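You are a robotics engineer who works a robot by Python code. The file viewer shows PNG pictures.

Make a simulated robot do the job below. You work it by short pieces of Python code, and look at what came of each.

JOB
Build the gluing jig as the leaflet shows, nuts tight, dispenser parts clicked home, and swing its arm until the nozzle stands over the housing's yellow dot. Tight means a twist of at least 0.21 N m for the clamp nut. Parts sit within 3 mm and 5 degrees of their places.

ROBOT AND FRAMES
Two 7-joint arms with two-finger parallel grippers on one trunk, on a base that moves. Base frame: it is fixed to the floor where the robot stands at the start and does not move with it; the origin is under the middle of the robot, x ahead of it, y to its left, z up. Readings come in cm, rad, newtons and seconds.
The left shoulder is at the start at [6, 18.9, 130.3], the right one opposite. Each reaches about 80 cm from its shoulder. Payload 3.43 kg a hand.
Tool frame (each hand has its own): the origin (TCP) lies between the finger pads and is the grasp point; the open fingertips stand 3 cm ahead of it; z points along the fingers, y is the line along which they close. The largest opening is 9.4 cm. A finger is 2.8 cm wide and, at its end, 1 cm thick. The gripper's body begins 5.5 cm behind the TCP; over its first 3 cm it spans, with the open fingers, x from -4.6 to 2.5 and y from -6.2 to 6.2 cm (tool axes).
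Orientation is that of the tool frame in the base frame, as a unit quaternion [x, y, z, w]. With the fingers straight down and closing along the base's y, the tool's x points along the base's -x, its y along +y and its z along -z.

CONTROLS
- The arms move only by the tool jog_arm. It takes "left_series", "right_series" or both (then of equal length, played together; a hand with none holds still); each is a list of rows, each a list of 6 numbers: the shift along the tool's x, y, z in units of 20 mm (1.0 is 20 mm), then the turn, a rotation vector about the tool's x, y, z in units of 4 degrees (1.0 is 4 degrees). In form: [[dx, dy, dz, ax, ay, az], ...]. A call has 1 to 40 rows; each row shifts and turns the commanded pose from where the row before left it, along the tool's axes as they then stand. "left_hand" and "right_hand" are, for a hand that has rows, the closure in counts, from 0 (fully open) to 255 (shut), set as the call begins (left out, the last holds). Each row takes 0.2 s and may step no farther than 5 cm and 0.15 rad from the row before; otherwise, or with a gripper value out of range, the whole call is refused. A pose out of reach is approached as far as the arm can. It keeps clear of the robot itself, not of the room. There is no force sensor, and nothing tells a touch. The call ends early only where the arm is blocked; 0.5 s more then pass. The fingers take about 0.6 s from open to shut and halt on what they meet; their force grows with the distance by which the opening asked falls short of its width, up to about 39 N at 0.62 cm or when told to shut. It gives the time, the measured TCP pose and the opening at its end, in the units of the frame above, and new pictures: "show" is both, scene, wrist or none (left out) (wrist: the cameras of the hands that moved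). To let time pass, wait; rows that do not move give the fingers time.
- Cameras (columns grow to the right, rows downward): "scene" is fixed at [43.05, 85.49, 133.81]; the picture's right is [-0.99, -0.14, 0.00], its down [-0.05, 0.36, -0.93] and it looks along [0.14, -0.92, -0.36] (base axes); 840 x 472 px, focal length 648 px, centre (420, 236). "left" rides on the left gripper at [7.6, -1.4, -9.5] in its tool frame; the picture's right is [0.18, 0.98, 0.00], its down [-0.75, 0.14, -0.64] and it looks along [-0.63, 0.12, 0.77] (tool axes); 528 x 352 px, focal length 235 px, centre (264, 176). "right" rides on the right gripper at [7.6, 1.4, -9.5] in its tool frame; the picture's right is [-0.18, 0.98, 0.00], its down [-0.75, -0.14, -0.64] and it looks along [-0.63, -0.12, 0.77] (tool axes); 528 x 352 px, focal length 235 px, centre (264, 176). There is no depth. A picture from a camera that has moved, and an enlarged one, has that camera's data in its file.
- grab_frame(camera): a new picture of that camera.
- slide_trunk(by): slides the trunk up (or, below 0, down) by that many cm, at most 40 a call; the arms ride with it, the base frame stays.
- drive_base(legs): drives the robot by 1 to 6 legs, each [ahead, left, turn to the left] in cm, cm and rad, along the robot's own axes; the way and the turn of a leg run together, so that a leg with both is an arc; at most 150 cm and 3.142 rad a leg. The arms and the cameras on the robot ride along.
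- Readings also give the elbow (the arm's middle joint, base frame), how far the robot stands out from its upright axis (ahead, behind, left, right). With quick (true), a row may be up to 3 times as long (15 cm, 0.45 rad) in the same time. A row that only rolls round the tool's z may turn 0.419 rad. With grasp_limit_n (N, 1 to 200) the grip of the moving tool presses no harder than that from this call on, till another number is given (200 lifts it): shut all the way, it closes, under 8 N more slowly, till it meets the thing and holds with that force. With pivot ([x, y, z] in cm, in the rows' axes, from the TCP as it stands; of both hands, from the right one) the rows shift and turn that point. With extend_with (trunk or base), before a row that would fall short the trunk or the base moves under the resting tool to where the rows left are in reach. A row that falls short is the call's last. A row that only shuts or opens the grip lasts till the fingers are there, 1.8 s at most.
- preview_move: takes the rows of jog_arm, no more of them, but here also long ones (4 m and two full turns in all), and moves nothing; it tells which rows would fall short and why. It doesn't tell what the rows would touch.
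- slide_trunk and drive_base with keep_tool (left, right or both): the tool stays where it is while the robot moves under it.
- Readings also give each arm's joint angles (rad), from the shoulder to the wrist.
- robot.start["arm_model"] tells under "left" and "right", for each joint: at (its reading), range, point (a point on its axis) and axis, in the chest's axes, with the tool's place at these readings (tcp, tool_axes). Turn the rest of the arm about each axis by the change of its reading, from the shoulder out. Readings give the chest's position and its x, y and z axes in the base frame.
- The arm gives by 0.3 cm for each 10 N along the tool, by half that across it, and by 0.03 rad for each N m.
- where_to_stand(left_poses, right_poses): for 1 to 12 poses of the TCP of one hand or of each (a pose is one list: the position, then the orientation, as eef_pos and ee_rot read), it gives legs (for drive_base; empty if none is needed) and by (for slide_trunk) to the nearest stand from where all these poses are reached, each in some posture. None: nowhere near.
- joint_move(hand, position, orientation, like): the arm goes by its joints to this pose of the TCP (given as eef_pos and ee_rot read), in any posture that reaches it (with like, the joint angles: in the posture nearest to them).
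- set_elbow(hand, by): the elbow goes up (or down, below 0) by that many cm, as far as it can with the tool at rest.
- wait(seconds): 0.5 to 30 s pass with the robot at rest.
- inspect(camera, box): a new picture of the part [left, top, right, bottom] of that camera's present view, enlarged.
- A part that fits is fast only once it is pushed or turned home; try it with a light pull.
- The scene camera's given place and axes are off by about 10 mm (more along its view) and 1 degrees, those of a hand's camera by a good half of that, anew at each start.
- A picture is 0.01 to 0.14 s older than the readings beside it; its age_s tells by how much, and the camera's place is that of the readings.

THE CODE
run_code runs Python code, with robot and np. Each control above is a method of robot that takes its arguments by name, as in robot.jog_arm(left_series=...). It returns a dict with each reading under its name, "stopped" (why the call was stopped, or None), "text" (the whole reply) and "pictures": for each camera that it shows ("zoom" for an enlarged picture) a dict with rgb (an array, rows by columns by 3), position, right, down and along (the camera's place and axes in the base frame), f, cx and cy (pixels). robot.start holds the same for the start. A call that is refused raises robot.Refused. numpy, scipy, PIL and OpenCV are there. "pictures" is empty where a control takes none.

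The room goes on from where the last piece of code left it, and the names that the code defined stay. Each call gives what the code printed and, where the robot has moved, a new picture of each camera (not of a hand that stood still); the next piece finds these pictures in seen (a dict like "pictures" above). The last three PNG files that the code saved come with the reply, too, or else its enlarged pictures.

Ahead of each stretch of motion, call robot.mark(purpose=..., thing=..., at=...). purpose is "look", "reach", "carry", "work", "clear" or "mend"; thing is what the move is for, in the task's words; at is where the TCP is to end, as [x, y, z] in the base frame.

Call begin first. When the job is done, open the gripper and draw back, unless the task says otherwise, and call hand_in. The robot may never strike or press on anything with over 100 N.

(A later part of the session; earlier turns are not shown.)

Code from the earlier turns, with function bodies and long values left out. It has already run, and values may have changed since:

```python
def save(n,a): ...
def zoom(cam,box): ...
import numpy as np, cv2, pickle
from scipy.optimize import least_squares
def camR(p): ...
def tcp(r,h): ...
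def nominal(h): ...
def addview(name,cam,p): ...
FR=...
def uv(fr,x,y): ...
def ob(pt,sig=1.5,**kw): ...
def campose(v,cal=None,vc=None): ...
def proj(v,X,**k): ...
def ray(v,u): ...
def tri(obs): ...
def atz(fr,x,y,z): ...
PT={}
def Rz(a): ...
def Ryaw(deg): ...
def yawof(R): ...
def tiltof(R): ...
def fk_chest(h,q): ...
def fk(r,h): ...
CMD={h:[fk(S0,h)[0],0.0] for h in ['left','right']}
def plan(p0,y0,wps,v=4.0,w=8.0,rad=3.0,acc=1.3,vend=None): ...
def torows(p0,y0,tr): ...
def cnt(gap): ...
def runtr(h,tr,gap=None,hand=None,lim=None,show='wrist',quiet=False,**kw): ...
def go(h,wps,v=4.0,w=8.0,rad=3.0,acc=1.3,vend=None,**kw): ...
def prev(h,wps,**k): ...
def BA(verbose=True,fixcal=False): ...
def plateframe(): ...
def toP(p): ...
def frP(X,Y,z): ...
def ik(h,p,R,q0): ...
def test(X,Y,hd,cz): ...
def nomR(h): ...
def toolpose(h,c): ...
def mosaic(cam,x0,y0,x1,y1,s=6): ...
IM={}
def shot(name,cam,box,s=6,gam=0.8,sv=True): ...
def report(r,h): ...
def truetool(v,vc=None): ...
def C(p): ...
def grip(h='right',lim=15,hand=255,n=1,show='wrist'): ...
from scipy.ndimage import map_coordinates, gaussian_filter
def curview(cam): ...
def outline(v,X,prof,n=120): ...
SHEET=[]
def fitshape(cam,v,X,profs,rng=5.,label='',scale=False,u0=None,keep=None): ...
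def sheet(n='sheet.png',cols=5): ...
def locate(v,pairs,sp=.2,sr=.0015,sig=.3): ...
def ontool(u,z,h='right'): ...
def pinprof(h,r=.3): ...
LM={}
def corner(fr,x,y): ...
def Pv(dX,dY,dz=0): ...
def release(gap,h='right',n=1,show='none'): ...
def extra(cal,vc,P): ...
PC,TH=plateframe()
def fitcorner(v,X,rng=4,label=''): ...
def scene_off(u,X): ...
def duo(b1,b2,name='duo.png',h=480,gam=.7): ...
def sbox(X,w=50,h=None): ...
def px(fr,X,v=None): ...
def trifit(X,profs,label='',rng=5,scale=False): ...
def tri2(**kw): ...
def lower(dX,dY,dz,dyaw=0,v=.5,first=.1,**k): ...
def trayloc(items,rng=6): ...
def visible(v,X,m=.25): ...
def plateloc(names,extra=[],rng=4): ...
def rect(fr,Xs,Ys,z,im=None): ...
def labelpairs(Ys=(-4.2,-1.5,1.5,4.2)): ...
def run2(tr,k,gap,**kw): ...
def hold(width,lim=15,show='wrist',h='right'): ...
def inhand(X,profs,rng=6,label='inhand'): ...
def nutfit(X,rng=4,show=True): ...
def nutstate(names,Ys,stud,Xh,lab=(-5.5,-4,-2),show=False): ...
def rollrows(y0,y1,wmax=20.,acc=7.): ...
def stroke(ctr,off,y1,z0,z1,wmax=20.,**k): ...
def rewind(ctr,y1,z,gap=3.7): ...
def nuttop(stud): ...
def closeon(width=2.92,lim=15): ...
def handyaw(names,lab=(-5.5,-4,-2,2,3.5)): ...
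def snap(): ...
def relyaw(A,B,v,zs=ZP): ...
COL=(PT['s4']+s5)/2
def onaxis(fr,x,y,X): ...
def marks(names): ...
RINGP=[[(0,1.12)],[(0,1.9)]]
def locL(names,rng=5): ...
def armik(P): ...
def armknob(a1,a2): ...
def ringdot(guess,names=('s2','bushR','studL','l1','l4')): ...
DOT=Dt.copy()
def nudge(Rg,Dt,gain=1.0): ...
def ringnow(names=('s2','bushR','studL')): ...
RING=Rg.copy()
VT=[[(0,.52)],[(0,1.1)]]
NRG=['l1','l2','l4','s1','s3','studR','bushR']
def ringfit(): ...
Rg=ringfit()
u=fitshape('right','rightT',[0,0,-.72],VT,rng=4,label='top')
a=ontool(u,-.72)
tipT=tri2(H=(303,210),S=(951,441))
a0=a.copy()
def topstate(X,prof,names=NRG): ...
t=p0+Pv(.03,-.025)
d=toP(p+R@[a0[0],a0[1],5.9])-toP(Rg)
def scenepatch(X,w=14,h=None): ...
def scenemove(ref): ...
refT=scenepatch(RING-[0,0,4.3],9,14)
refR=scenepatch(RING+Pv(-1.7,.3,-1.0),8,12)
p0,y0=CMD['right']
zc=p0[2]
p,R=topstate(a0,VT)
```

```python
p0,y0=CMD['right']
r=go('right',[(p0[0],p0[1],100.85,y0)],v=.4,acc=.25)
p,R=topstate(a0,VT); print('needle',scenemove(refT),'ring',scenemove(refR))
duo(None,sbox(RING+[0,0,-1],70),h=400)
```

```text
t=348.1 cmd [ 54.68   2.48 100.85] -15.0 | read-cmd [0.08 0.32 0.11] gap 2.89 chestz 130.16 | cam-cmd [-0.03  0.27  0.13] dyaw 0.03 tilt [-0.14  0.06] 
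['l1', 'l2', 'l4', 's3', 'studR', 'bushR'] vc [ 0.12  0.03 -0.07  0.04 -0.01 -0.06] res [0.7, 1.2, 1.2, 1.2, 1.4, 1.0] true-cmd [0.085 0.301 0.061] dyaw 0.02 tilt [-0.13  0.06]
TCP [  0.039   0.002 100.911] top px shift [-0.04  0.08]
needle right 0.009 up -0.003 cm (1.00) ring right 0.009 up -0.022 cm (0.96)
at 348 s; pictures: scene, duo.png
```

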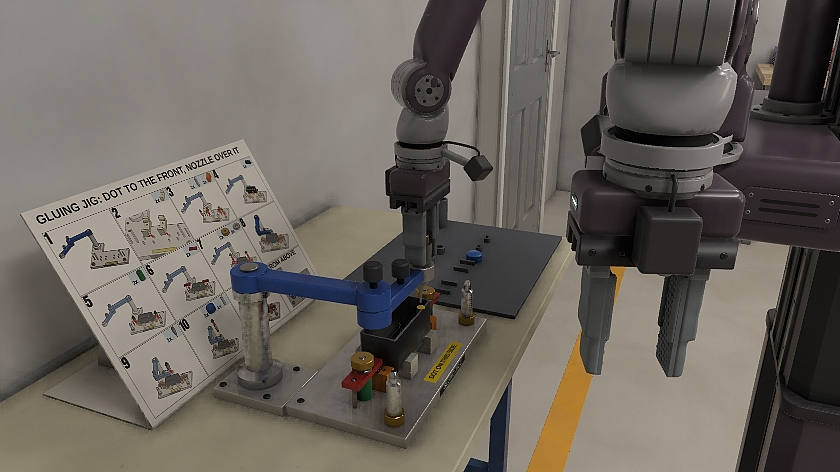

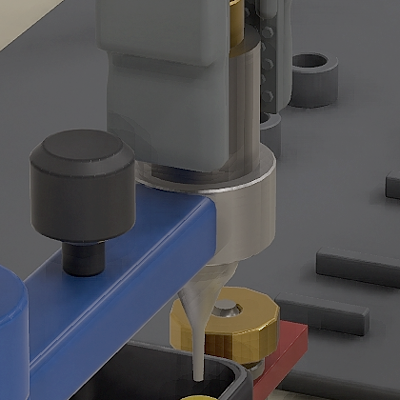

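```python
p0,y0=CMD['right']
robot.mark(purpose='clear',thing='dispenser nozzle',at=[p0[0],p0[1],107])
r=release(4.0,show='wrist')
p2,R2=plateloc(NRG,rng=4); SHEET.clear(); print('rebound',p2[2]-p[2],'-> pull N',(p2[2]-p[2])/.03,'needle',scenemove(refT))
VTOP,e,u=trifit(RING+[0,0,4.43],VT,'top',rng=4); SHEET.clear()
t=np.r_[PT['cart'][:2],90.5]-np.array([-0.05,0.15,0.2])
WP=[(p0[0],p0[1],107.5,y0,2.5),(t[0],t[1]+2,101,y0,4),(t[0],t[1],96.6,y0)]
prev('right',WP)
robot.mark(purpose='reach',thing='cartridge',at=list(t))
r=go('right',WP,vend=.8)
u=fitshape('right','rightT',[0,0,4.25],[[(0,1.22)],[(0,1.1)]],rng=8,label='cart'); a=ontool(u,4.25); print(a)
v=curview('right'); p,R=locate(v,[(PT['cart'],u)]); print(R.T@(PT['cart']-p))
sheet(); duo([200,50,340,200],sbox(PT['cart']-[0,0,3.5],80),h=480)
```

```text
['l1', 'l2', 's3', 'studR', 'bushR'] vc [ 0.03 -0.04 -0.09 -0.01 -0.08  0.37] res [0.5, 0.9, 1.1, 1.5, 0.8] true-cmd [0.081 0.281 0.239] dyaw 0.02 tilt [0.23 0.03]
rebound 0.1775569156746286 -> pull N 5.918563855820954 needle right 0.009 up -0.003 cm (1.00)
17 rows: every row is in reach
t=353.3 cmd [ 60.08 -43.92  96.6 ] -15.0 | read-cmd [-0.05  0.36  0.24] gap 4.0 chestz 130.31 | cam-cmd [-0.01  0.32  0.12] dyaw -0.00 tilt [-0.09  0.13] 
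[ 0.092 -0.108  4.25 ]
vc [ 0.08 -0.1   0.06 -0.08 -0.08 -0.02] res [0.1] true-cmd [0.072 0.223 0.178] dyaw -0.01 tilt [-0.09  0.13]
[ 0.09  -0.109  4.252]
at 353 s; pictures: scene, right, sheet.png, duo.png
```

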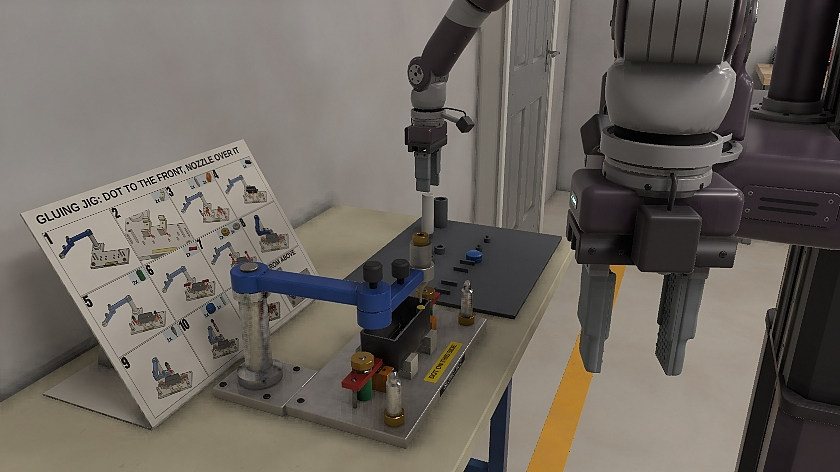

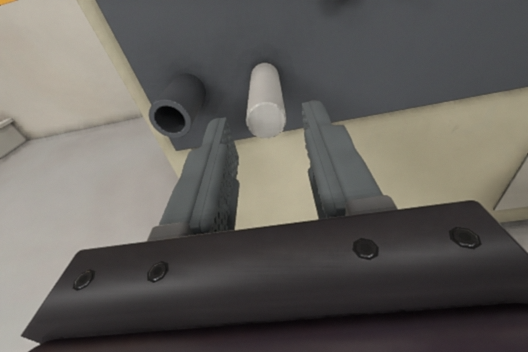

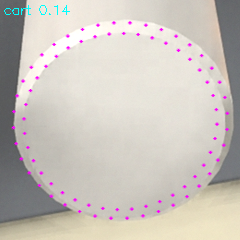

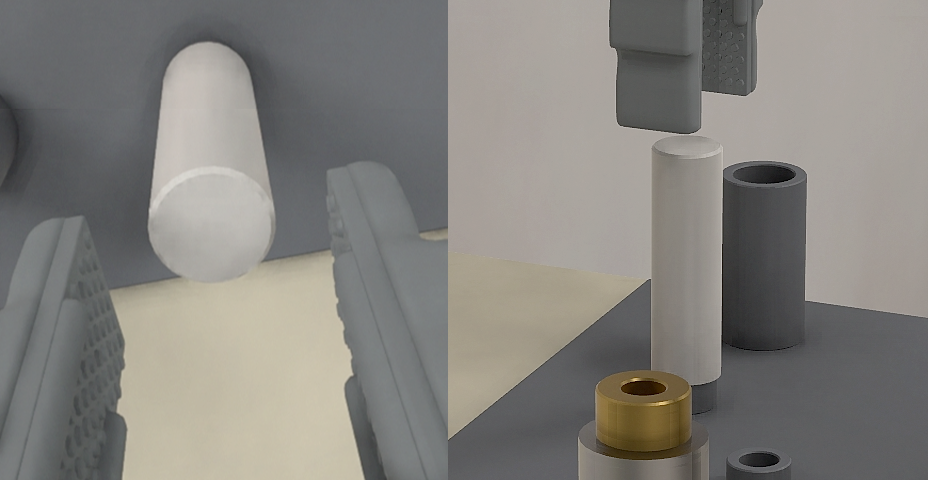

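```python
p0,y0=CMD['right']; t=p0+R@[.09,-.12,5.75]
go('right',[(t[0],t[1],p0[2]-.6,y0,.2),(*t,y0)],v=2,acc=.8,vend=.6,show='none')
r=hold(2.47,lim=35,show='none')
CT=[[(0,1.23)],[(0,1.12)]]
u=fitshape('right','rightT',[0,0,-1.5],CT,rng=7,label='cart'); a=ontool(u,-1.5); print(a)
p0,y0=CMD['right']; OF=np.array([0.08,0.29,0.25]); print(toP(VTOP))
t=np.r_[VTOP[:2],110.3]-OF-Ryaw(y0)@[a[0],0,0]
WP=[(p0[0],p0[1],100,y0,4),(t[0]+1,t[1]-9,112.5,y0,4),(t[0],t[1],112.3,y0,1.2),(*t,y0)]
prev('right',WP,acc=1)
robot.mark(purpose='carry',thing='cartridge',at=[VTOP[0],VTOP[1],108.7])
r=go('right',WP,acc=1,vend=.6)
duo([150,0,400,230],sbox(VTOP+[0,0,2],70),h=600); sheet()
```

```text
t=355.0 cmd [ 59.96 -44.    90.85] -15.0 | read-cmd [0.09 0.39 0.2 ] gap 4.0 chestz 130.31 
t=356.1 cmd [ 59.96 -44.    90.85] -15.0 | read-cmd [0.05 0.37 0.2 ] gap 2.41 chestz 130.31 
[-0.02   0.008 -1.5  ]
[ -2.199  -3.332 101.637]
19 rows: every row is in reach
t=361.2 cmd [ 54.64   2.56 110.05] -15.0 | read-cmd [0.22 0.26 0.34] gap 2.41 chestz 130.3 | cam-cmd [0.13 0.3  0.25] dyaw 0.07 tilt [-0.19 -0.04]
at 361 s; pictures: scene, right, duo.png, sheet.png
```

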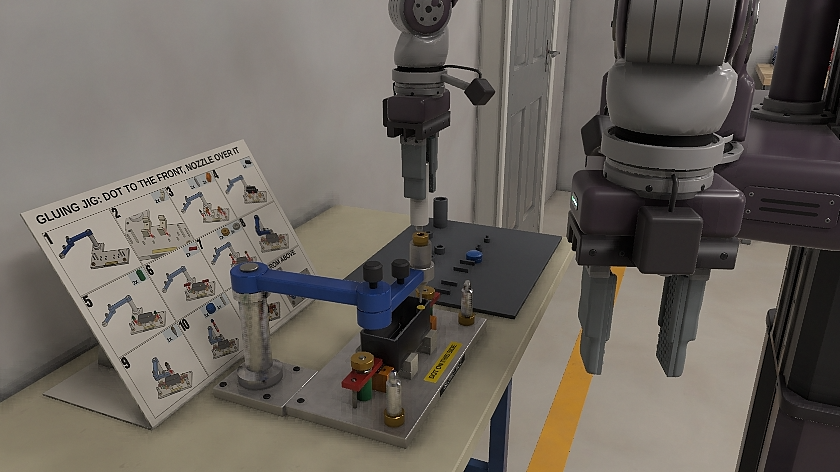

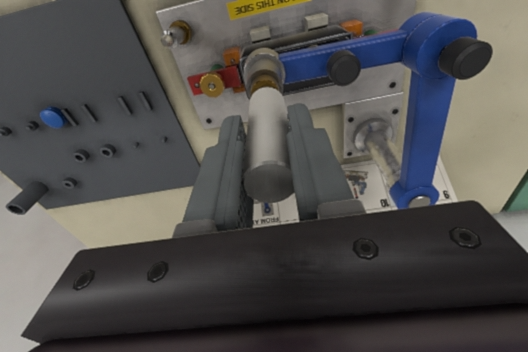

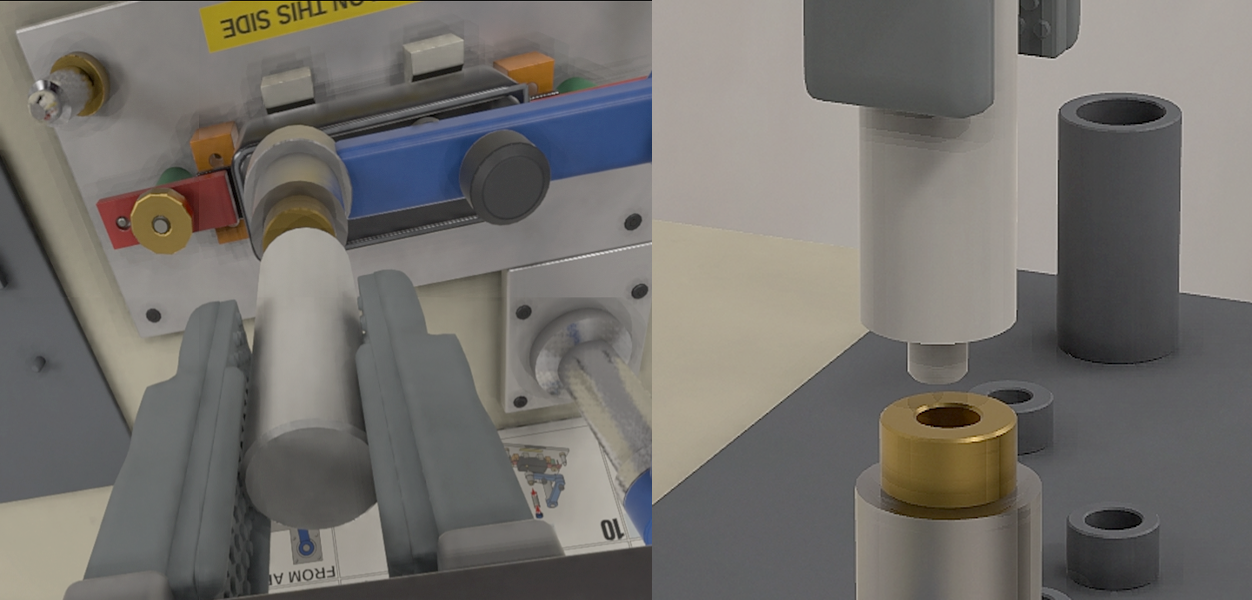

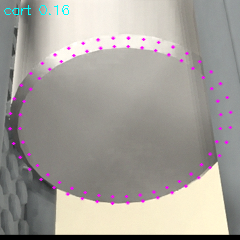

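```python
VB=[[(0,.54)],[(0,1.08)],[(-1.15,1.1),(-.05,1.1)]]
CB=[[(1.0,1.23),(4.0,1.23)],[(0,.42),(.08,.485),(.9,.485)]]
def spigot(zt=8.05):
    p,R=plateloc(NRG,rng=4); B=p+R@[a[0],a[1],zt]
    X=VTOP; uV=fitshape('scene','scene0',X,VB,rng=2,label='bore',keep=lambda q:q[:,1]>-1.5)
    uB=fitshape('scene','scene0',B,CB,rng=3,label='spig',keep=lambda q:(q[:,1]>-22)&~((abs(q[:,0])<3.3)&(q[:,1]<-3)))
    eS=scene_off(uB,B)-scene_off(uV,X)
    v=curview('right'); uV2=fitshape('right',v,X,[[(-1.15,1.1),(-.05,1.1)],[(-4.4,1.47),(-1.2,1.47)]],rng=3,label='valve',keep=lambda q:q[:,1]<-3)
    uB2=fitshape('right',v,B,CB[:1],rng=3,label='cart',keep=lambda q:q[:,1]<22)
    eH=((uB2-proj(v,B))-(uV2-proj(v,X)))*18.5/235.4
    d=toP(B)-toP(X); dY=d[1]+eH[0]
    # scene picture right = -(0.92 dX + 0.39 dY)
    rt=Rz(TH).T@np.cross(np.r_[(X-campose('scene0')[0])[:2],0]/np.linalg.norm((X-campose('scene0')[0])[:2]),[0,0,1])
    dX=d[0]+(eS[0]-rt[1]*eH[0])/rt[0]
    print('model',d,'scene miss',eS,'hand miss',eH,'->',round(dX,3),round(dY,3),round(d[2]-eS[1],2),'TCP z',p[2].round(3)); return np.array([dX,dY,d[2]-eS[1]]),p
d,p=spigot(); sheet(cols=5)
```

```text
['l1', 's1', 's3', 'studR', 'bushR'] vc [ 0.15  0.04 -0.01  0.14 -0.37  0.25] res [0.9, 0.5, 0.3, 1.1, 0.5] true-cmd [0.283 0.342 0.245] dyaw 0.08 tilt [-0.17 -0.03]
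model [0.162 0.098 0.608] scene miss [ 0.012 -0.103] hand miss [ 0.007 -0.033] -> 0.147 0.105 0.71 TCP z 110.295
at 361 s; pictures: sheet.png
```

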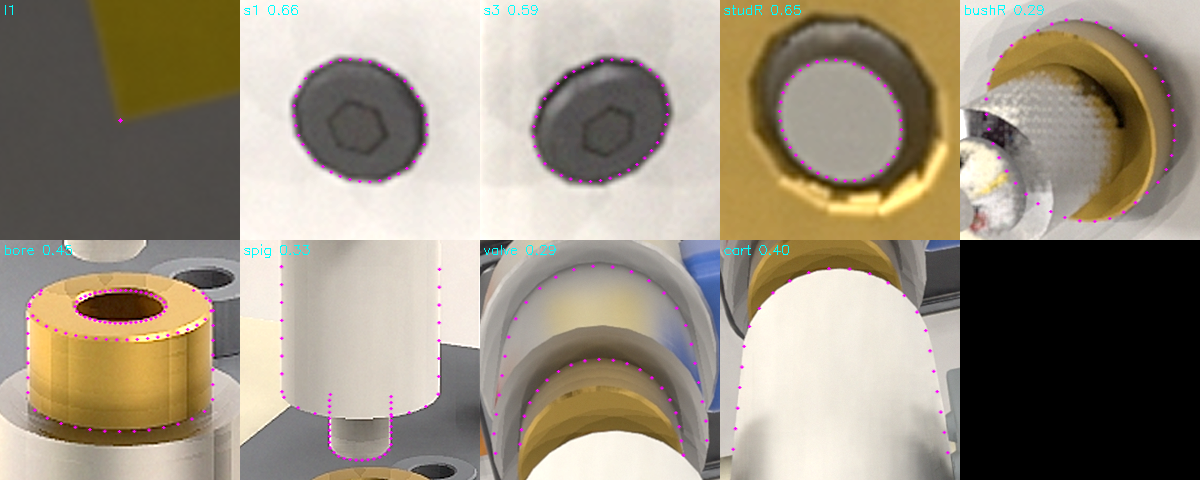

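```python
p0,y0=CMD['right']; t=p0+Pv(-d[0]*.9,-d[1]*.9,-.48)
r=go('right',[(*t,y0)],v=.3,acc=.2)
d,p=spigot(7.95); sheet(cols=5)
```

```text
t=362.0 cmd [ 54.49   2.5  109.57] -15.0 | read-cmd [0.08 0.18 0.34] gap 2.41 chestz 130.3 | cam-cmd [0.06 0.15 0.3 ] dyaw 0.03 tilt [-0.18 -0.05] 
['l1', 's1', 's3', 'studR', 'bushR'] vc [ 0.11  0.15 -0.02  0.27 -0.25  0.48] res [0.9, 0.8, 0.5, 0.9, 0.6] true-cmd [0.181 0.311 0.277] dyaw 0.05 tilt [-0.17 -0.03]
model [-0.061 -0.051  0.26 ] scene miss [ 0.    -0.006] hand miss [ 0.026 -0.072] -> -0.072 -0.025 0.27 TCP z 109.847
at 362 s; pictures: scene, right, sheet.png
```

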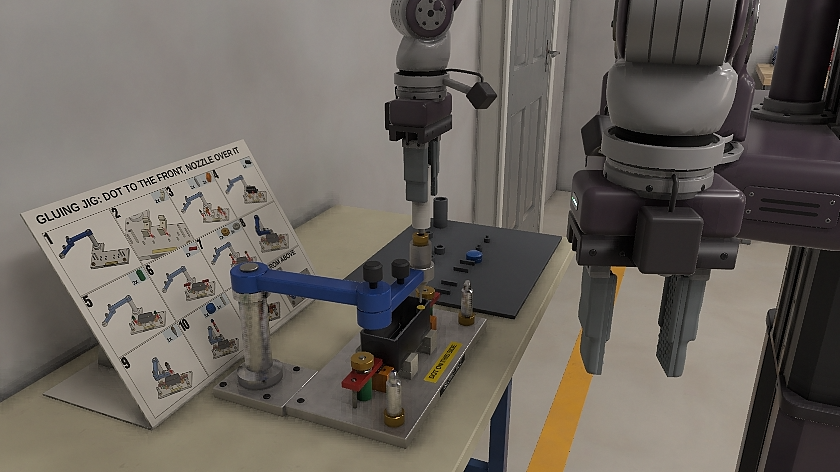

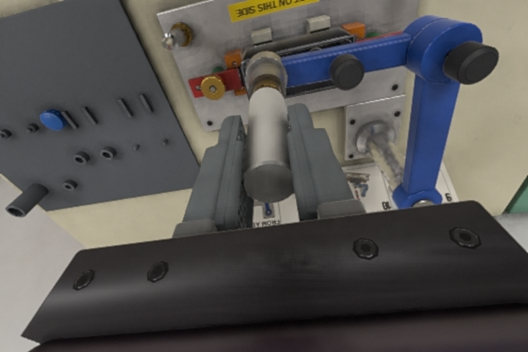

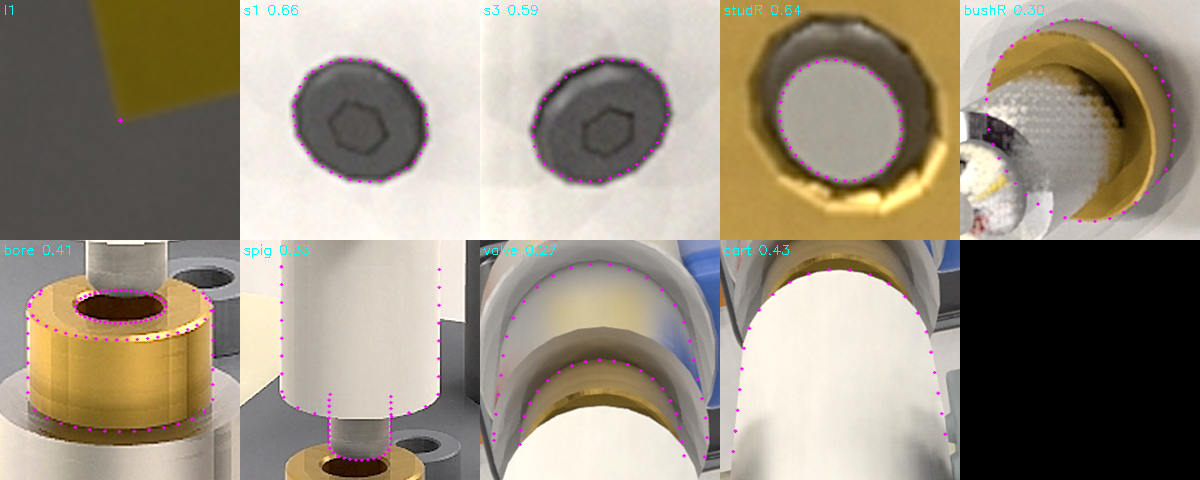

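```python
a0=a.copy()
r=lower(.05,.025,1.3,v=.3,first=.1)
p,R=topstate(a0,CT); print('body bottom above collar',(p+R@[0,0,6.95])[2]-VTOP[2],'needle',scenemove(refT))
duo([215,50,325,210],sbox(VTOP+[0,0,1],50),h=480)
```

```text
t=363.7 cmd [ 54.55   2.51 108.27] -15.0 | read-cmd [0.23 0.48 0.66] gap 2.41 chestz 130.29 | cam-cmd [0.01 0.3  0.58] dyaw 0.13 tilt [ 0.06 -0.11] 
['l1', 's1', 's3', 'studR', 'bushR'] vc [ 0.11  0.05 -0.05  0.19 -0.31 -0.21] res [1.3, 0.4, 0.4, 0.8, 0.4] true-cmd [0.131 0.354 0.536] dyaw 0.12 tilt [ 0.07 -0.1 ]
TCP [ -0.062   0.059 108.806] top px shift [-0.81  0.51]
body bottom above collar 0.2195277129598594 needle right 0.009 up -0.003 cm (1.00)
at 364 s; pictures: scene, right, duo.png
```

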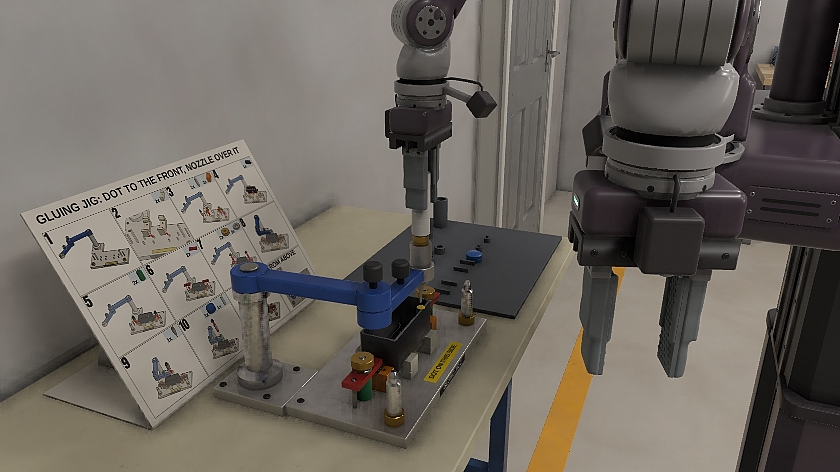

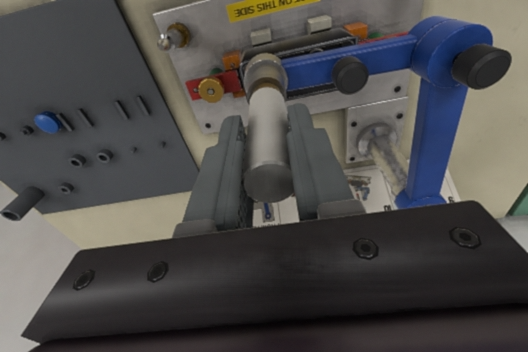

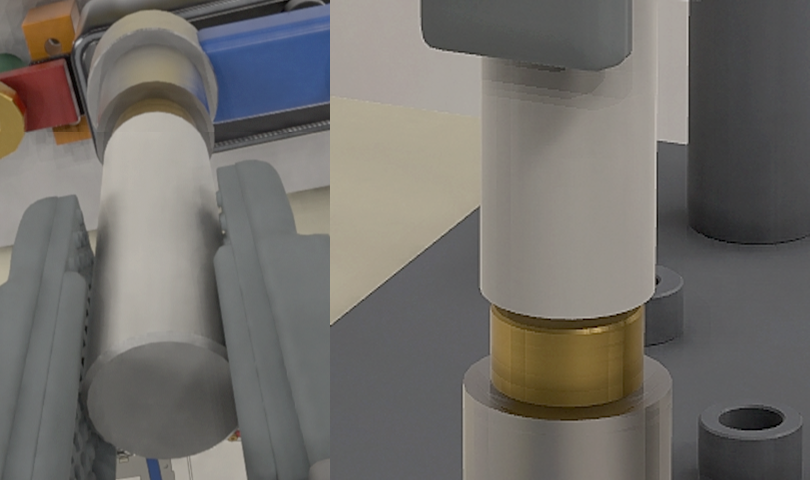

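```python
refC=scenepatch(VTOP+[0,0,.6],22,9)
p0,y0=CMD['right']
robot.mark(purpose='work',thing='cartridge',at=[VTOP[0],VTOP[1],108.6])
r=go('right',[(p0[0]+.03,p0[1]-.03,p0[2]-.8,y0)],v=.25,acc=.2)
p,R=topstate(a0,CT); print('body bottom above collar',(p+R@[0,0,6.95])[2]-VTOP[2],'needle',scenemove(refT))
duo([215,50,325,210],sbox(VTOP+[0,0,1],50),h=480)
```

```text
t=364.6 cmd [ 54.58   2.48 107.47] -15.0 | read-cmd [-0.03  0.31  1.16] gap 2.41 chestz 130.25 | cam-cmd [-0.14  0.27  1.19] dyaw -0.06 tilt [ 0.09 -0.22] 
['l1', 'l2', 's1', 's3', 'studR', 'bushR'] vc [ 0.24  0.14 -0.09  0.29 -0.26  0.98] res [0.3, 0.1, 0.6, 1.1, 1.3, 0.8] true-cmd [0.106 0.415 1.108] dyaw -0.0 tilt [ 0.1 -0.2]
TCP [ -0.065   0.09  108.578] top px shift [-0.68  0.34]
body bottom above collar -0.00895065332636591 needle right 0.009 up -0.003 cm (1.00)
at 365 s; pictures: scene, duo.png
```

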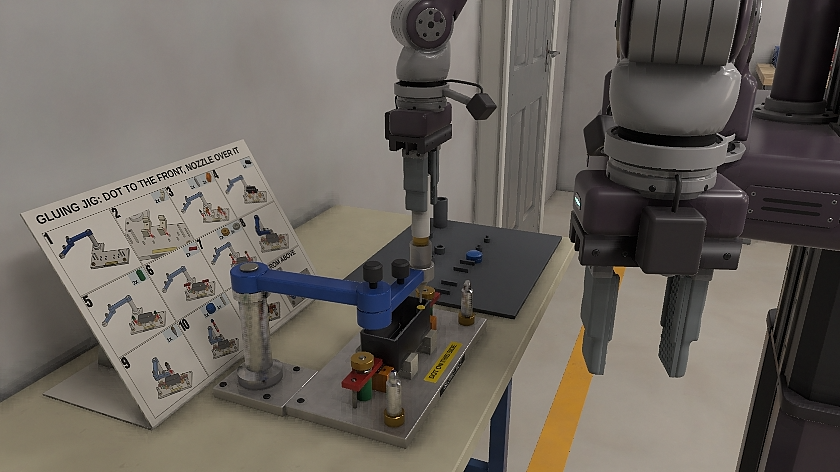

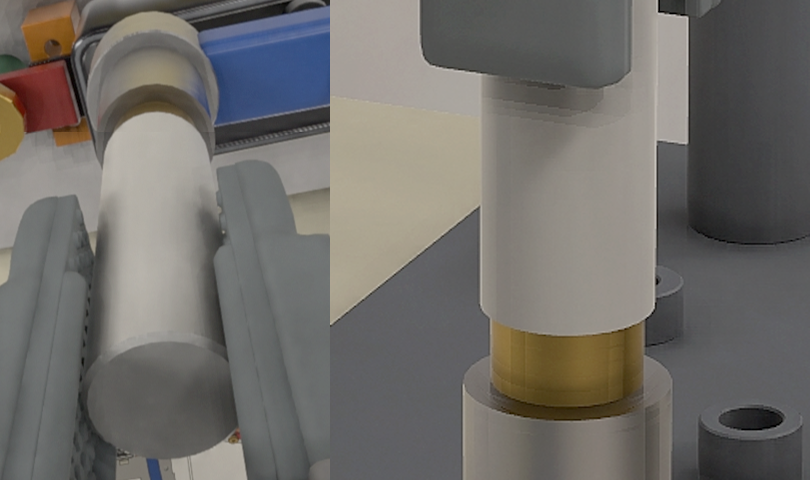

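```python
refC=scenepatch(VTOP+[0,0,0],22,9)
p0,y0=CMD['right']; pz=p[2]
r=go('right',[(p0[0],p0[1],pz-.27+.21,y0)],v=.4,acc=.25)
p,R=topstate(a0,CT); print('TCP rise',p[2]-pz,'cart',scenemove(refC),'needle',scenemove(refT))
assert p[2]-pz<.07
robot.mark(purpose='clear',thing='cartridge',at=[p0[0],p0[1],115])
r=release(4.3,show='wrist')
p2,R2=plateloc(NRG,rng=4); SHEET.clear(); print('pull N',(p2[2]-p[2])/.03,'cart',scenemove(refC),'needle',scenemove(refT))
# heights: the empty stand's top tells where the nozzle's shoulder is
X=np.r_[PT['valve'][:2],89.3]; u=fitshape('scene','scene0',X,[[(0,1.15)],[(0,1.5)]],rng=2,scale=True,label='stand'); o,d_=ray('scene0',u); t_=(X[:2]-o[:2])@d_[:2]/(d_[:2]@d_[:2]); zs=(o+t_*d_)[2]
print('stand top',zs,'shoulder to top',PT['valve'][2]-zs,'now top to ring',VTOP[2]-RING[2])
print('cap',tri2(MT=(864,541),MR=(708,583),MLt=(412,412),M4=(957,266)))
sheet()
b=[int(x) for x in sbox(RING+[0,0,0],40)]; shot('T1','scene',b,6,sv=False); i1=cv2.resize(IM['T1'],(560,560),interpolation=cv2.INTER_CUBIC)
b=[int(x) for x in sbox([49.9,-32.7,84],30)]; shot('T2','scene',b,6,sv=False); i2=cv2.resize(IM['T2'],(560,560),interpolation=cv2.INTER_CUBIC); FR['CP']=('scene0',b[0]-30,b[1],560/30)
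save('duo.png',(255*(np.hstack([i1,i2])/255.)**.7).astype(np.uint8))
```

```text
t=365.7 cmd [ 54.58   2.48 108.52] -15.0 | read-cmd [0.02 0.36 0.09] gap 2.41 chestz 130.24 | cam-cmd [-0.09  0.25  0.03] dyaw 0.13 tilt [-0.13  0.14] 
['l1', 'l2', 's1', 's3', 'studR', 'bushR'] vc [ 0.2   0.06  0.03  0.1  -0.35 -0.12] res [0.9, 0.8, 0.3, 0.3, 0.8, 0.6] true-cmd [0.114 0.31  0.059] dyaw 0.12 tilt [-0.11  0.15]
TCP [ -0.032  -0.01  108.577] top px shift [0.3  0.26]
TCP rise -0.000758218880079653 cart right 0.009 up 0.022 cm (1.00) needle right 0.009 up -0.003 cm (1.00)
['l1', 'studR', 'bushR'] vc [ 0.13  0.16  0.06  0.32 -0.28 -0.06] res [1.1, 0.6, 0.1] true-cmd [0.069 0.281 0.218] dyaw 0.06 tilt [-0.04  0.11]
pull N 5.294953558689505 cart right 0.009 up 0.028 cm (1.00) needle right 0.009 up -0.003 cm (1.00)
stand top 89.24496969492859 shoulder to top 4.392675508859355 now top to ring 4.439077313039718
cap [ 49.346 -32.789  83.991]
at 366 s; pictures: scene, right, sheet.png, duo.png
```

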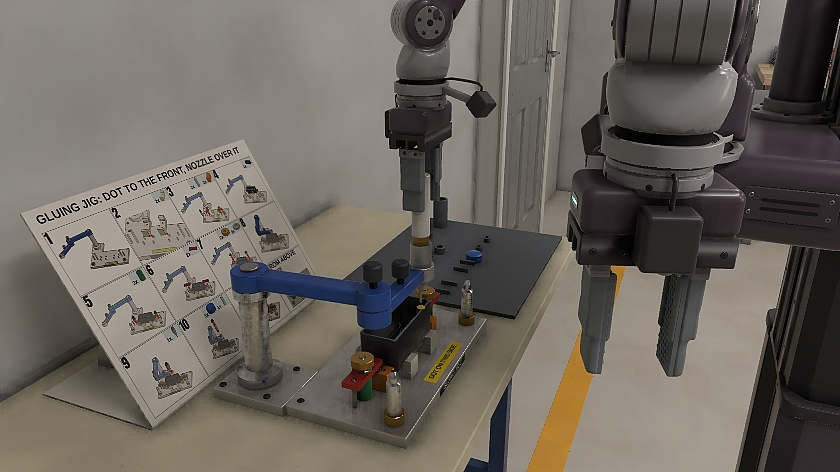

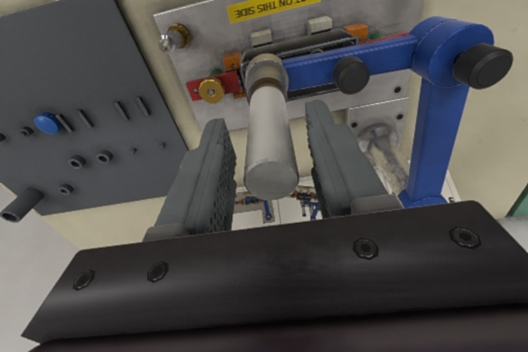

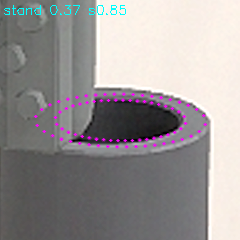

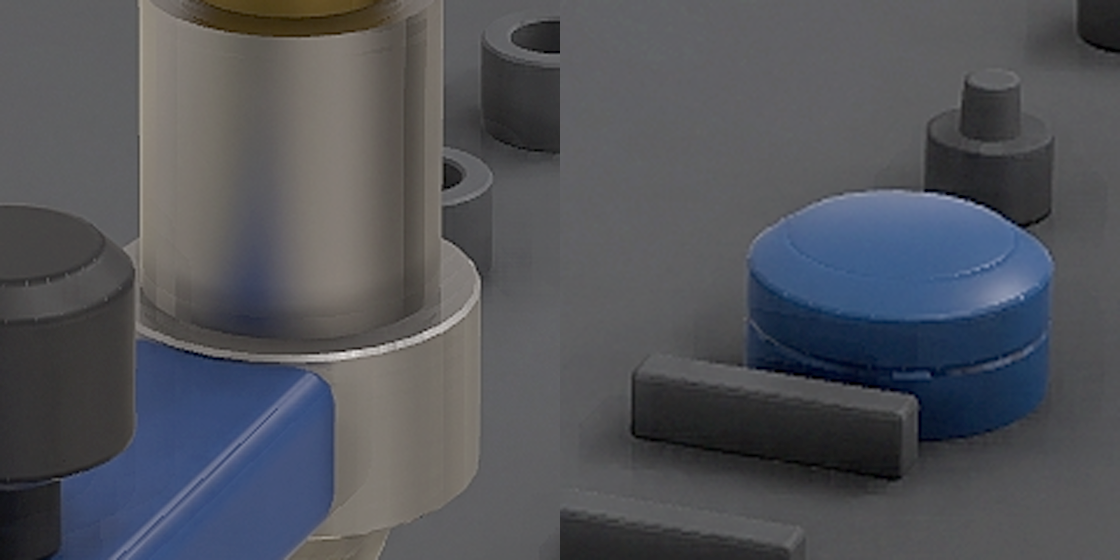

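```python
CAPP=[[(-1.3,1.62),(0,1.62),(.3,1.2)]]
X=np.array([49.35,-32.79,84.15]); CAP,e,u=trifit(X,CAPP,'cap',rng=3); print(CAP,e)
print('rib',[(toP(atz('M4',x,y,83.45))-toP(CAP)).round(2) for x,y in [(1012,222),(1020,304)]])
u=fitshape('right','rightT',[0,0,-1.45],CT,rng=6,label='cart',scale=True); o,d_=ray(curview('right'),u); X=VTOP+[0,0,8.58]
us=fitshape('scene','scene0',X,CT,rng=2,label='cartS'); print('cart top',toP(o+d_*(X[2]-o[2])/d_[2]),toP(VTOP))
p0,y0=CMD['right']; YC=75.0
t=np.r_[CAP[:2],86.05]+Pv(0,-.12)-np.array([0.05,0.3,0.22])
WP=[(p0[0],p0[1],115.5,y0,1.5),(p0[0]-1.5,p0[1]-8,115,y0+20,3),(t[0],t[1],98,YC,5),(t[0],t[1],88.3,YC)]
prev('right',WP)
robot.mark(purpose='reach',thing='cap',at=list(t))
r=go('right',WP,vend=.8)
v=curview('right'); u=fitshape('right',v,CAP,CAPP,rng=8,label='cap'); p,R=locate(v,[(CAP,u)]); print(R.T@(CAP-p))
sheet(); duo([190,30,350,190],sbox(CAP+[0,0,1],50),h=420)
```

```text
[ 49.306 -32.837  84.196] [0.4, 0.2]
rib [array([-0.83,  2.03, -0.75]), array([ 2.06,  2.03, -0.75])]
cart top [ -2.386  -3.349 110.217] [ -2.199  -3.332 101.637]
18 rows: every row is in reach
t=370.6 cmd [ 49.23 -33.25  88.3 ] 75.0 | read-cmd [-0.08  0.3   0.3 ] gap 4.29 chestz 130.17 | cam-cmd [-0.03  0.23  0.33] dyaw -0.20 tilt [-0.27  0.22] 
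vc [-0.02 -0.11 -0.05 -0.1   0.02 -0.01] res [0.1] true-cmd [-0.044  0.117  0.277] dyaw -0.2 tilt [-0.27  0.21]
[-0.311 -0.065  4.381]
at 371 s; pictures: scene, right, sheet.png, duo.png
```

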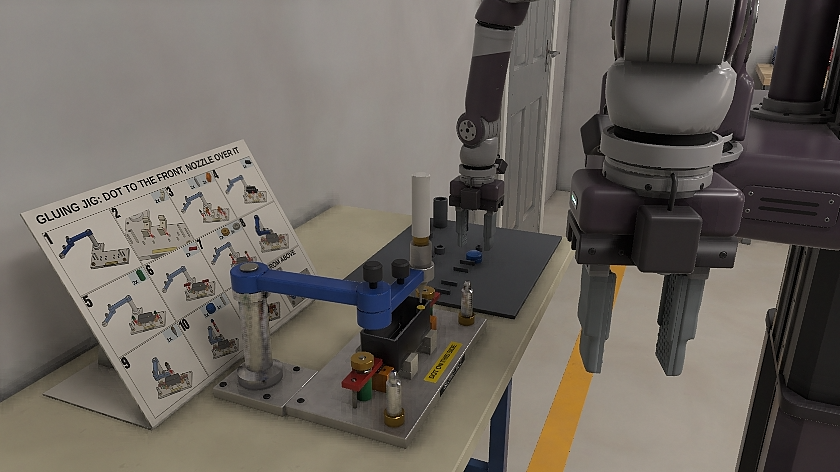

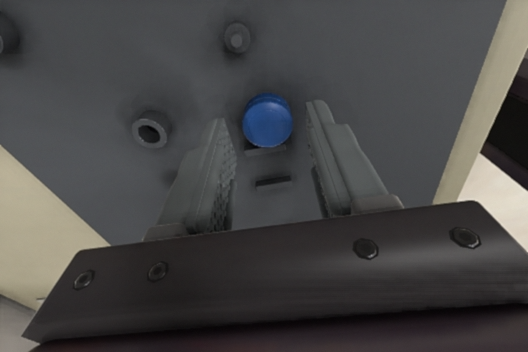

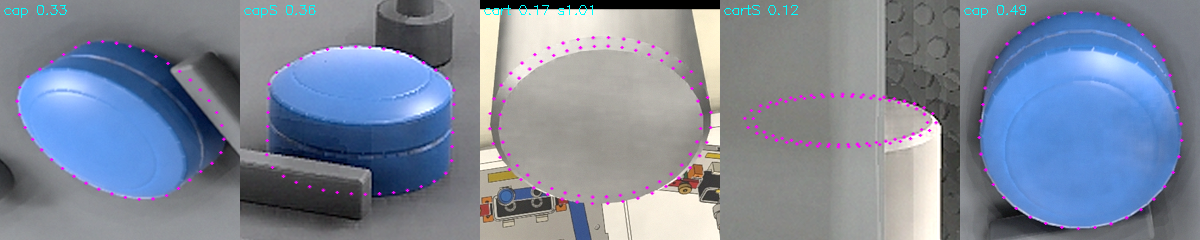

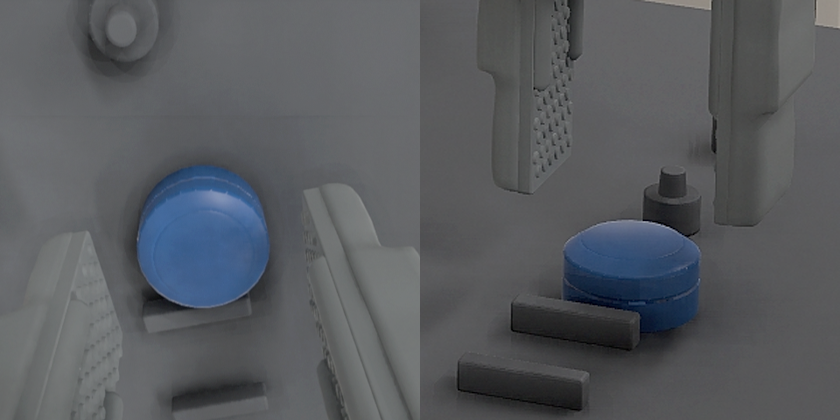

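```python
p0,y0=CMD['right']; t=p0+R@[-.24,-.065,2.5]
r=go('right',[(t[0],t[1],p0[2]-.5,y0,.2),(*t,y0)],v=1.2,acc=.6,vend=.5,show='none')
r=hold(3.25,lim=30,show='none')
u=fitshape('right','rightT',[0,0,1.88],[[(1.3,1.62),(0,1.62),(-.3,1.2)]],rng=6,label='cap'); a=ontool(u,1.88); print(a)
# cartridge top from the scene (free view now)
X=VTOP+[0,0,8.58]; CTOP=[[(-5,1.23),(-.1,1.23),(0,1.13)]]; us=fitshape('scene','scene0',X,CTOP,rng=2,label='cartS',keep=lambda q:q[:,1]<25); print(scene_off(us,X))
p0,y0=CMD['right']; OF=np.array([0.15,0.28,0.25])
t=np.r_[VTOP[:2],113.95]+Pv(-.05,0)-OF-Ryaw(y0)@[a[0],0,0]
WP=[(p0[0],p0[1],97,y0,4),(t[0]-1.5,t[1]-9,116,y0,3),(t[0],t[1],115.8,y0,1.0),(*t,y0)]
prev('right',WP)
robot.mark(purpose='carry',thing='cap',at=[VTOP[0],VTOP[1],112.7])
r=go('right',WP,vend=.6)
sheet(); duo([150,0,400,230],sbox(X+[0,0,.5],60),h=540)
```

```text
t=372.3 cmd [ 49.34 -33.03  85.8 ] 75.0 | read-cmd [0.12 0.33 0.25] gap 4.29 chestz 130.17 
t=373.7 cmd [ 49.34 -33.03  85.8 ] 75.0 | read-cmd [0.02 0.31 0.24] gap 3.11 chestz 130.17 
[-0.095  0.001  1.88 ]
[0.    0.011]
17 rows: every row is in reach
t=378.2 cmd [ 54.52   2.48 113.7 ] 75.0 | read-cmd [0.16 0.3  0.18] gap 3.1 chestz 130.13 | cam-cmd [0.04 0.14 0.23] dyaw -0.17 tilt [-0.09  0.19]
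at 378 s; pictures: scene, right, sheet.png, duo.png
```

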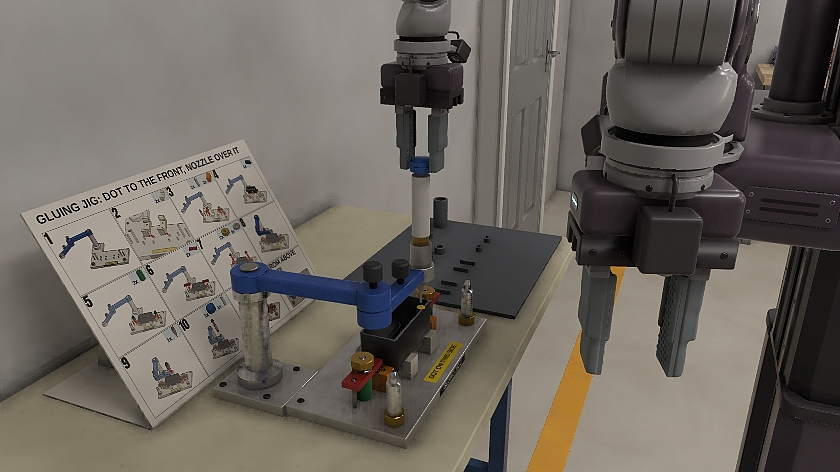

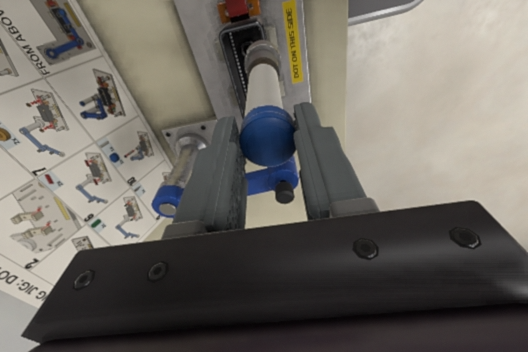

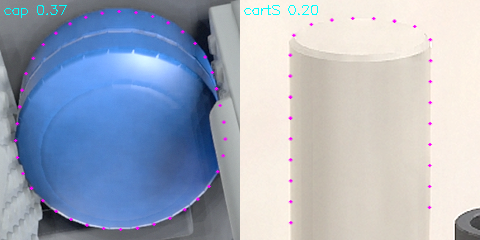

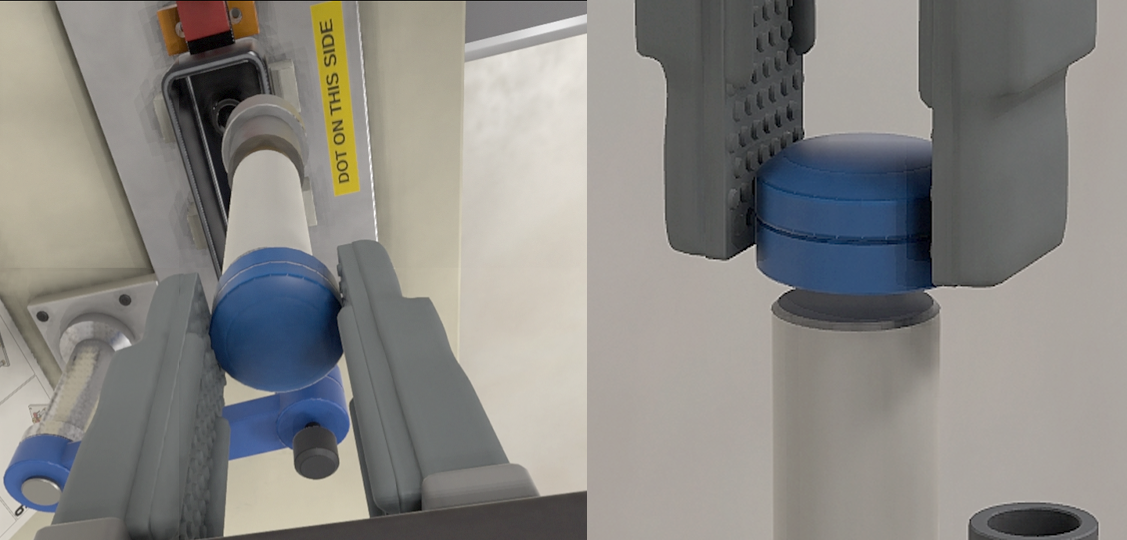

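```python
NC=['l1','l2','l3','l4','s3']
CAPP=[[(-1.33,1.6),(0,1.6),(.3,1.2)]]
def capstate():
    p,R=plateloc(NC,extra=labelpairs((-4,0,3)),rng=4); X=p+R@[a[0],0,1.88]; v=curview('right')
    u=fitshape('right',v,X,CAPP,rng=3,label='cap'); us=fitshape('scene','scene0',X,CAPP,rng=2.5,label='capS',keep=lambda q:q[:,0]<6); Y=tri([(v,u),('scene0',us)])
    d=toP(Y)-toP(VTOP+[0,0,8.58]); print('cap',d,[round(float(np.linalg.norm(proj(a_,Y)-b)*6),1) for a_,b in [(v,u),('scene0',us)]],'in hand',R.T@(Y-p),'TCP z',p[2].round(3)); return d,p
d,p=capstate(); v=curview('right')
X=VTOP+[0,0,8.58]; u=fitshape('right',v,X,[[(-8.5,1.23),(-.1,1.23)]],rng=3,label='cart',keep=lambda q:q[:,1]<-12); print('cart px miss',u-proj(v,X))
sheet(cols=4)
shot('L11','right',[60,45,135,135],6,sv=False); save('L11.png',cv2.resize(np.rot90(IM['L11'],2).copy(),None,fx=1.4,fy=1.4,interpolation=cv2.INTER_CUBIC))
```

```text
['l3', 'l4', 's3'] vc [-0.02  0.31 -0.09  0.32  0.28 -0.18] res [0.2, 0.2, 0.3, 0.4, 1.0, 1.4] true-cmd [0.025 0.459 0.14 ] dyaw -0.18 tilt [-0.11  0.21]
cap [-0.184  0.009  1.901] [4.9, 2.0] in hand [ 0.044 -0.038  1.722] TCP z 113.84
cart px miss [ 0.209 -1.424]
at 378 s; pictures: sheet.png, L11.png
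```

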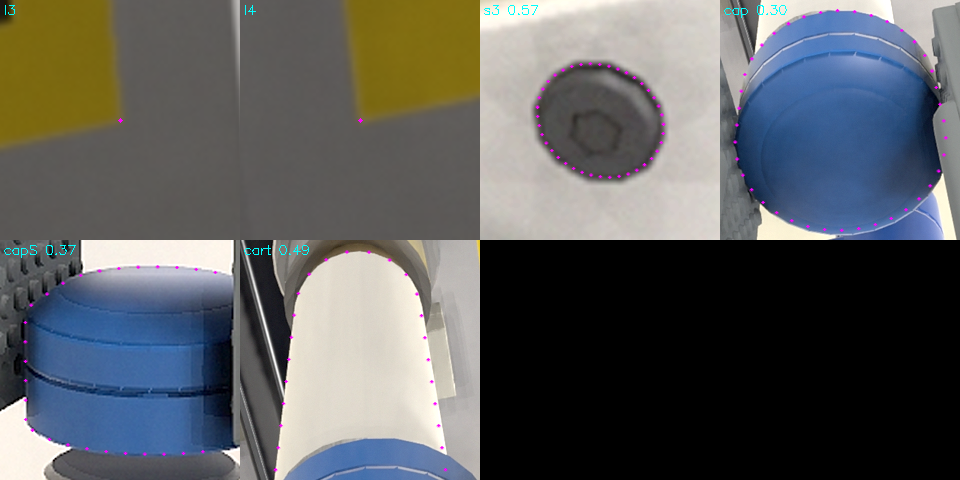

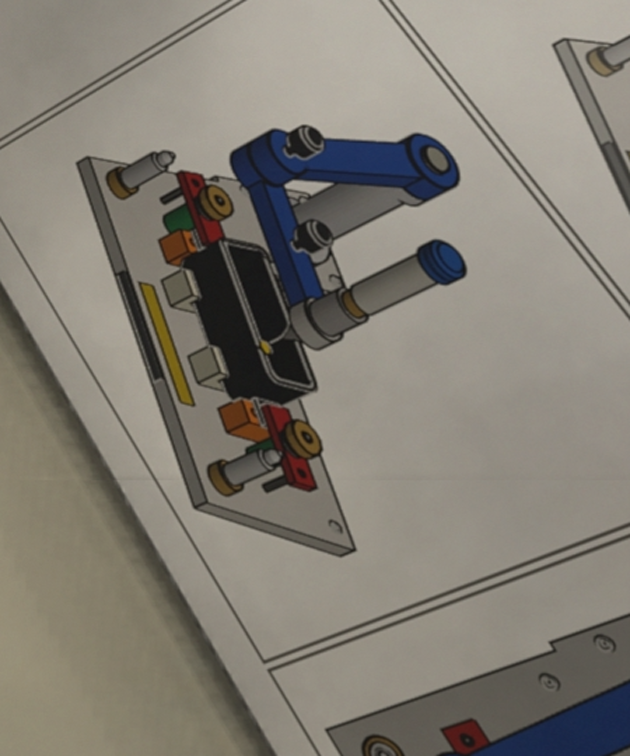

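```python
v=curview('right'); pairs=labelpairs((-4,0,3))
for n in ['l3','l4']: pairs.append((PT[n],fitcorner(v,PT[n],5,n)))
pairs.append((PT['s3'],fitshape('right',v,PT['s3'],LM['s3'][1],rng=4,label='s3')))
pairs.append((RING,fitshape('right',v,RING,[[(-2.0,1.92),(-.05,1.92)]],rng=3,label='ring',keep=lambda q:q[:,1]<-2)))
COLT=np.r_[COL[:2],100.13]; 
X=VTOP+[0,0,8.58]; pairs.append((X,fitshape('right',v,X,[[(-8.58,1.23),(-.1,1.23)]],rng=3,label='cart',keep=lambda q:q[:,1]<-12)))
ucap=fitshape('right','rightT',[a[0],0,1.88],[[(1.33,1.6),(0,1.6),(-.3,1.2)]],rng=3,label='cap')
Xc=VTOP+[0,0,8.58+1.9]; us=fitshape('scene','scene0',Xc,CAPP,rng=2.5,label='capS',keep=lambda q:q[:,0]<6)
fing=[(uv('S',727,259)[1],np.array([-1.33,-1.72,2.97])),(uv('S',933,287)[1],np.array([-1.33,1.72,2.97]))]
def f(x):
    vc={v:x[:6]}; p,R=truetool(v,vc); c=x[6:]
    r=[(proj(v,X,vc=vc)-u)/.25 for X,u in pairs]+[(proj('scene0',p+R@X)-u)/.35 for u,X in fing]+[(proj('rightT',c)-ucap)/.25,(proj('scene0',p+R@c)-us)/.2,x[:3]/.25,x[3:6]/.0015,[(c[2]-1.88)/.08,c[1]/.03]]
    return np.concatenate(r)
s=least_squares(f,np.r_[np.zeros(6),a[0],0,1.88],loss='soft_l1',x_scale=[.1]*3+[.001]*3+[.1]*3); p,R=truetool(v,{v:s.x[:6]})
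print(s.x,np.round(s.fun,1)); d=toP(p+R@s.x[6:])-toP(VTOP+[0,0,8.58]); print('cap offset',d); sheet(cols=4)
```

```text
[ 0.015  0.322  0.049 -0.001  0.001 -0.    -0.    -0.012  1.835] [-0.1  0.4 -0.1  0.2  0.  -0.  -0.4 -0.2  0.2  0.3  1.1 -1.4 -0.5 -2.9  0.7  0.3 -1.4  0.3  2.4 -0.5 -0.2  0.2  1.3  0.4  0.1  1.3  0.2 -0.5  0.7 -0.1 -0.6
 -0.4]
cap offset [-0.186  0.055  1.916]
at 378 s; pictures: sheet.png
```

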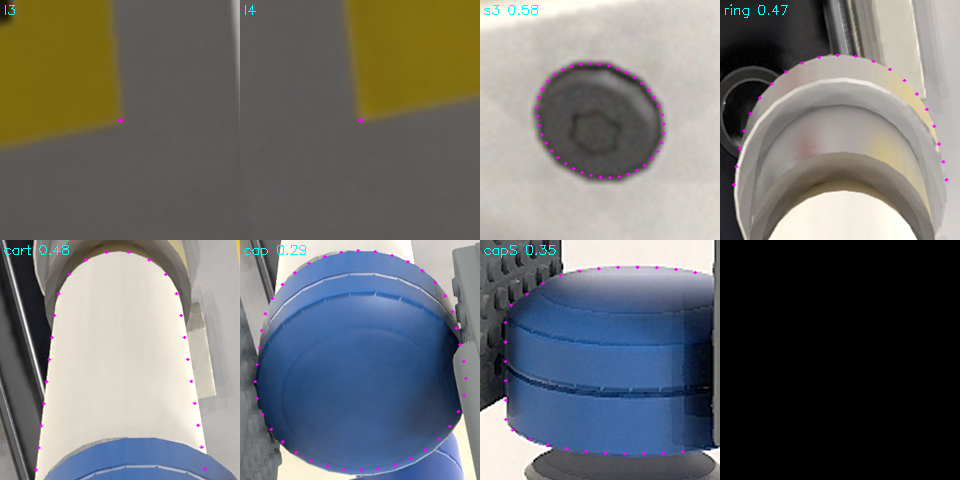

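```python
def capoff():
    v=curview('right'); pairs=labelpairs((-4,0,3))
    for n in ['l3','l4']: pairs.append((PT[n],fitcorner(v,PT[n],5,n)))
    pairs.append((PT['s3'],fitshape('right',v,PT['s3'],LM['s3'][1],rng=4,label='s3')))
    pairs.append((RING,fitshape('right',v,RING,[[(-2.0,1.92),(-.05,1.92)]],rng=3,label='ring',keep=lambda q:q[:,1]<-2)))
    X=VTOP+[0,0,8.58]; pairs.append((X,fitshape('right',v,X,[[(-8.58,1.23),(-.1,1.23)]],rng=3,label='cart',keep=lambda q:q[:,1]<-12)))
    ucap=fitshape('right','rightT',[0,0,1.835],[[(1.33,1.6),(0,1.6),(-.3,1.2)]],rng=3,label='cap')
    Xc=np.r_[VTOP[:2],CMD['right'][0][2]+.3-1.835]; us=fitshape('scene','scene0',Xc,CAPP,rng=3,label='capS',keep=lambda q:q[:,0]<6)
    def f(x):
        vc={v:x[:6]}; p,R=truetool(v,vc); c=x[6:]
        return np.concatenate([(proj(v,X,vc=vc)-u)/.25 for X,u in pairs]+[(proj('rightT',c)-ucap)/.25,(proj('scene0',p+R@c)-us)/.15,x[:3]/.25,x[3:6]/.0015,[(c[2]-1.835)/.05,(c[1]+.012)/.03]])
    s=least_squares(f,np.r_[np.zeros(6),0,0,1.835],loss='soft_l1',x_scale=[.1]*3+[.001]*3+[.1]*3); p,R=truetool(v,{v:s.x[:6]}); SHEET.clear()
    d=toP(p+R@s.x[6:])-toP(VTOP+[0,0,8.58]); print('cap offset',d,'in hand',s.x[6:],'TCP z',p[2].round(3),'true-cmd z',round(p[2]-CMD['right'][0][2],3),'scene side',scene_off(us,Xc)[0].round(3)); return d,p
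p0,y0=CMD['right']; t=p0+Pv(.14,-.05,-.38)
r=go('right',[(*t,y0)],v=.3,acc=.2)
d,p=capoff(); assert np.hypot(d[0],d[1])<.13
r=lower(-d[0]*.7,-d[1]*.7,d[2]-1.33+.6,v=.3,first=.05)
d,p=capoff(); print('needle',scenemove(refT))
duo([215,60,325,190],sbox(VTOP+[0,0,9],50),h=480)
```

```text
t=379.1 cmd [ 54.64   2.4  113.32] 75.0 | read-cmd [0.15 0.2  0.29] gap 3.1 chestz 130.13 | cam-cmd [0.11 0.17 0.17] dyaw -0.20 tilt [-0.02  0.23] 
cap offset [-0.009 -0.038  1.557] in hand [-0.034 -0.006  1.823] TCP z 113.597 true-cmd z 0.277 scene side -0.017
t=380.3 cmd [ 54.66   2.42 112.49] 75.0 | read-cmd [0.05 0.2  0.21] gap 3.1 chestz 130.13 | cam-cmd [0.16 0.28 0.17] dyaw -0.21 tilt [-0.08  0.17] 
cap offset [0.026 0.017 0.727] in hand [-0.035 -0.001  1.828] TCP z 112.772 true-cmd z 0.279 scene side -0.039
needle right 0.009 up -0.003 cm (1.00)
at 380 s; pictures: scene, right, duo.png
```

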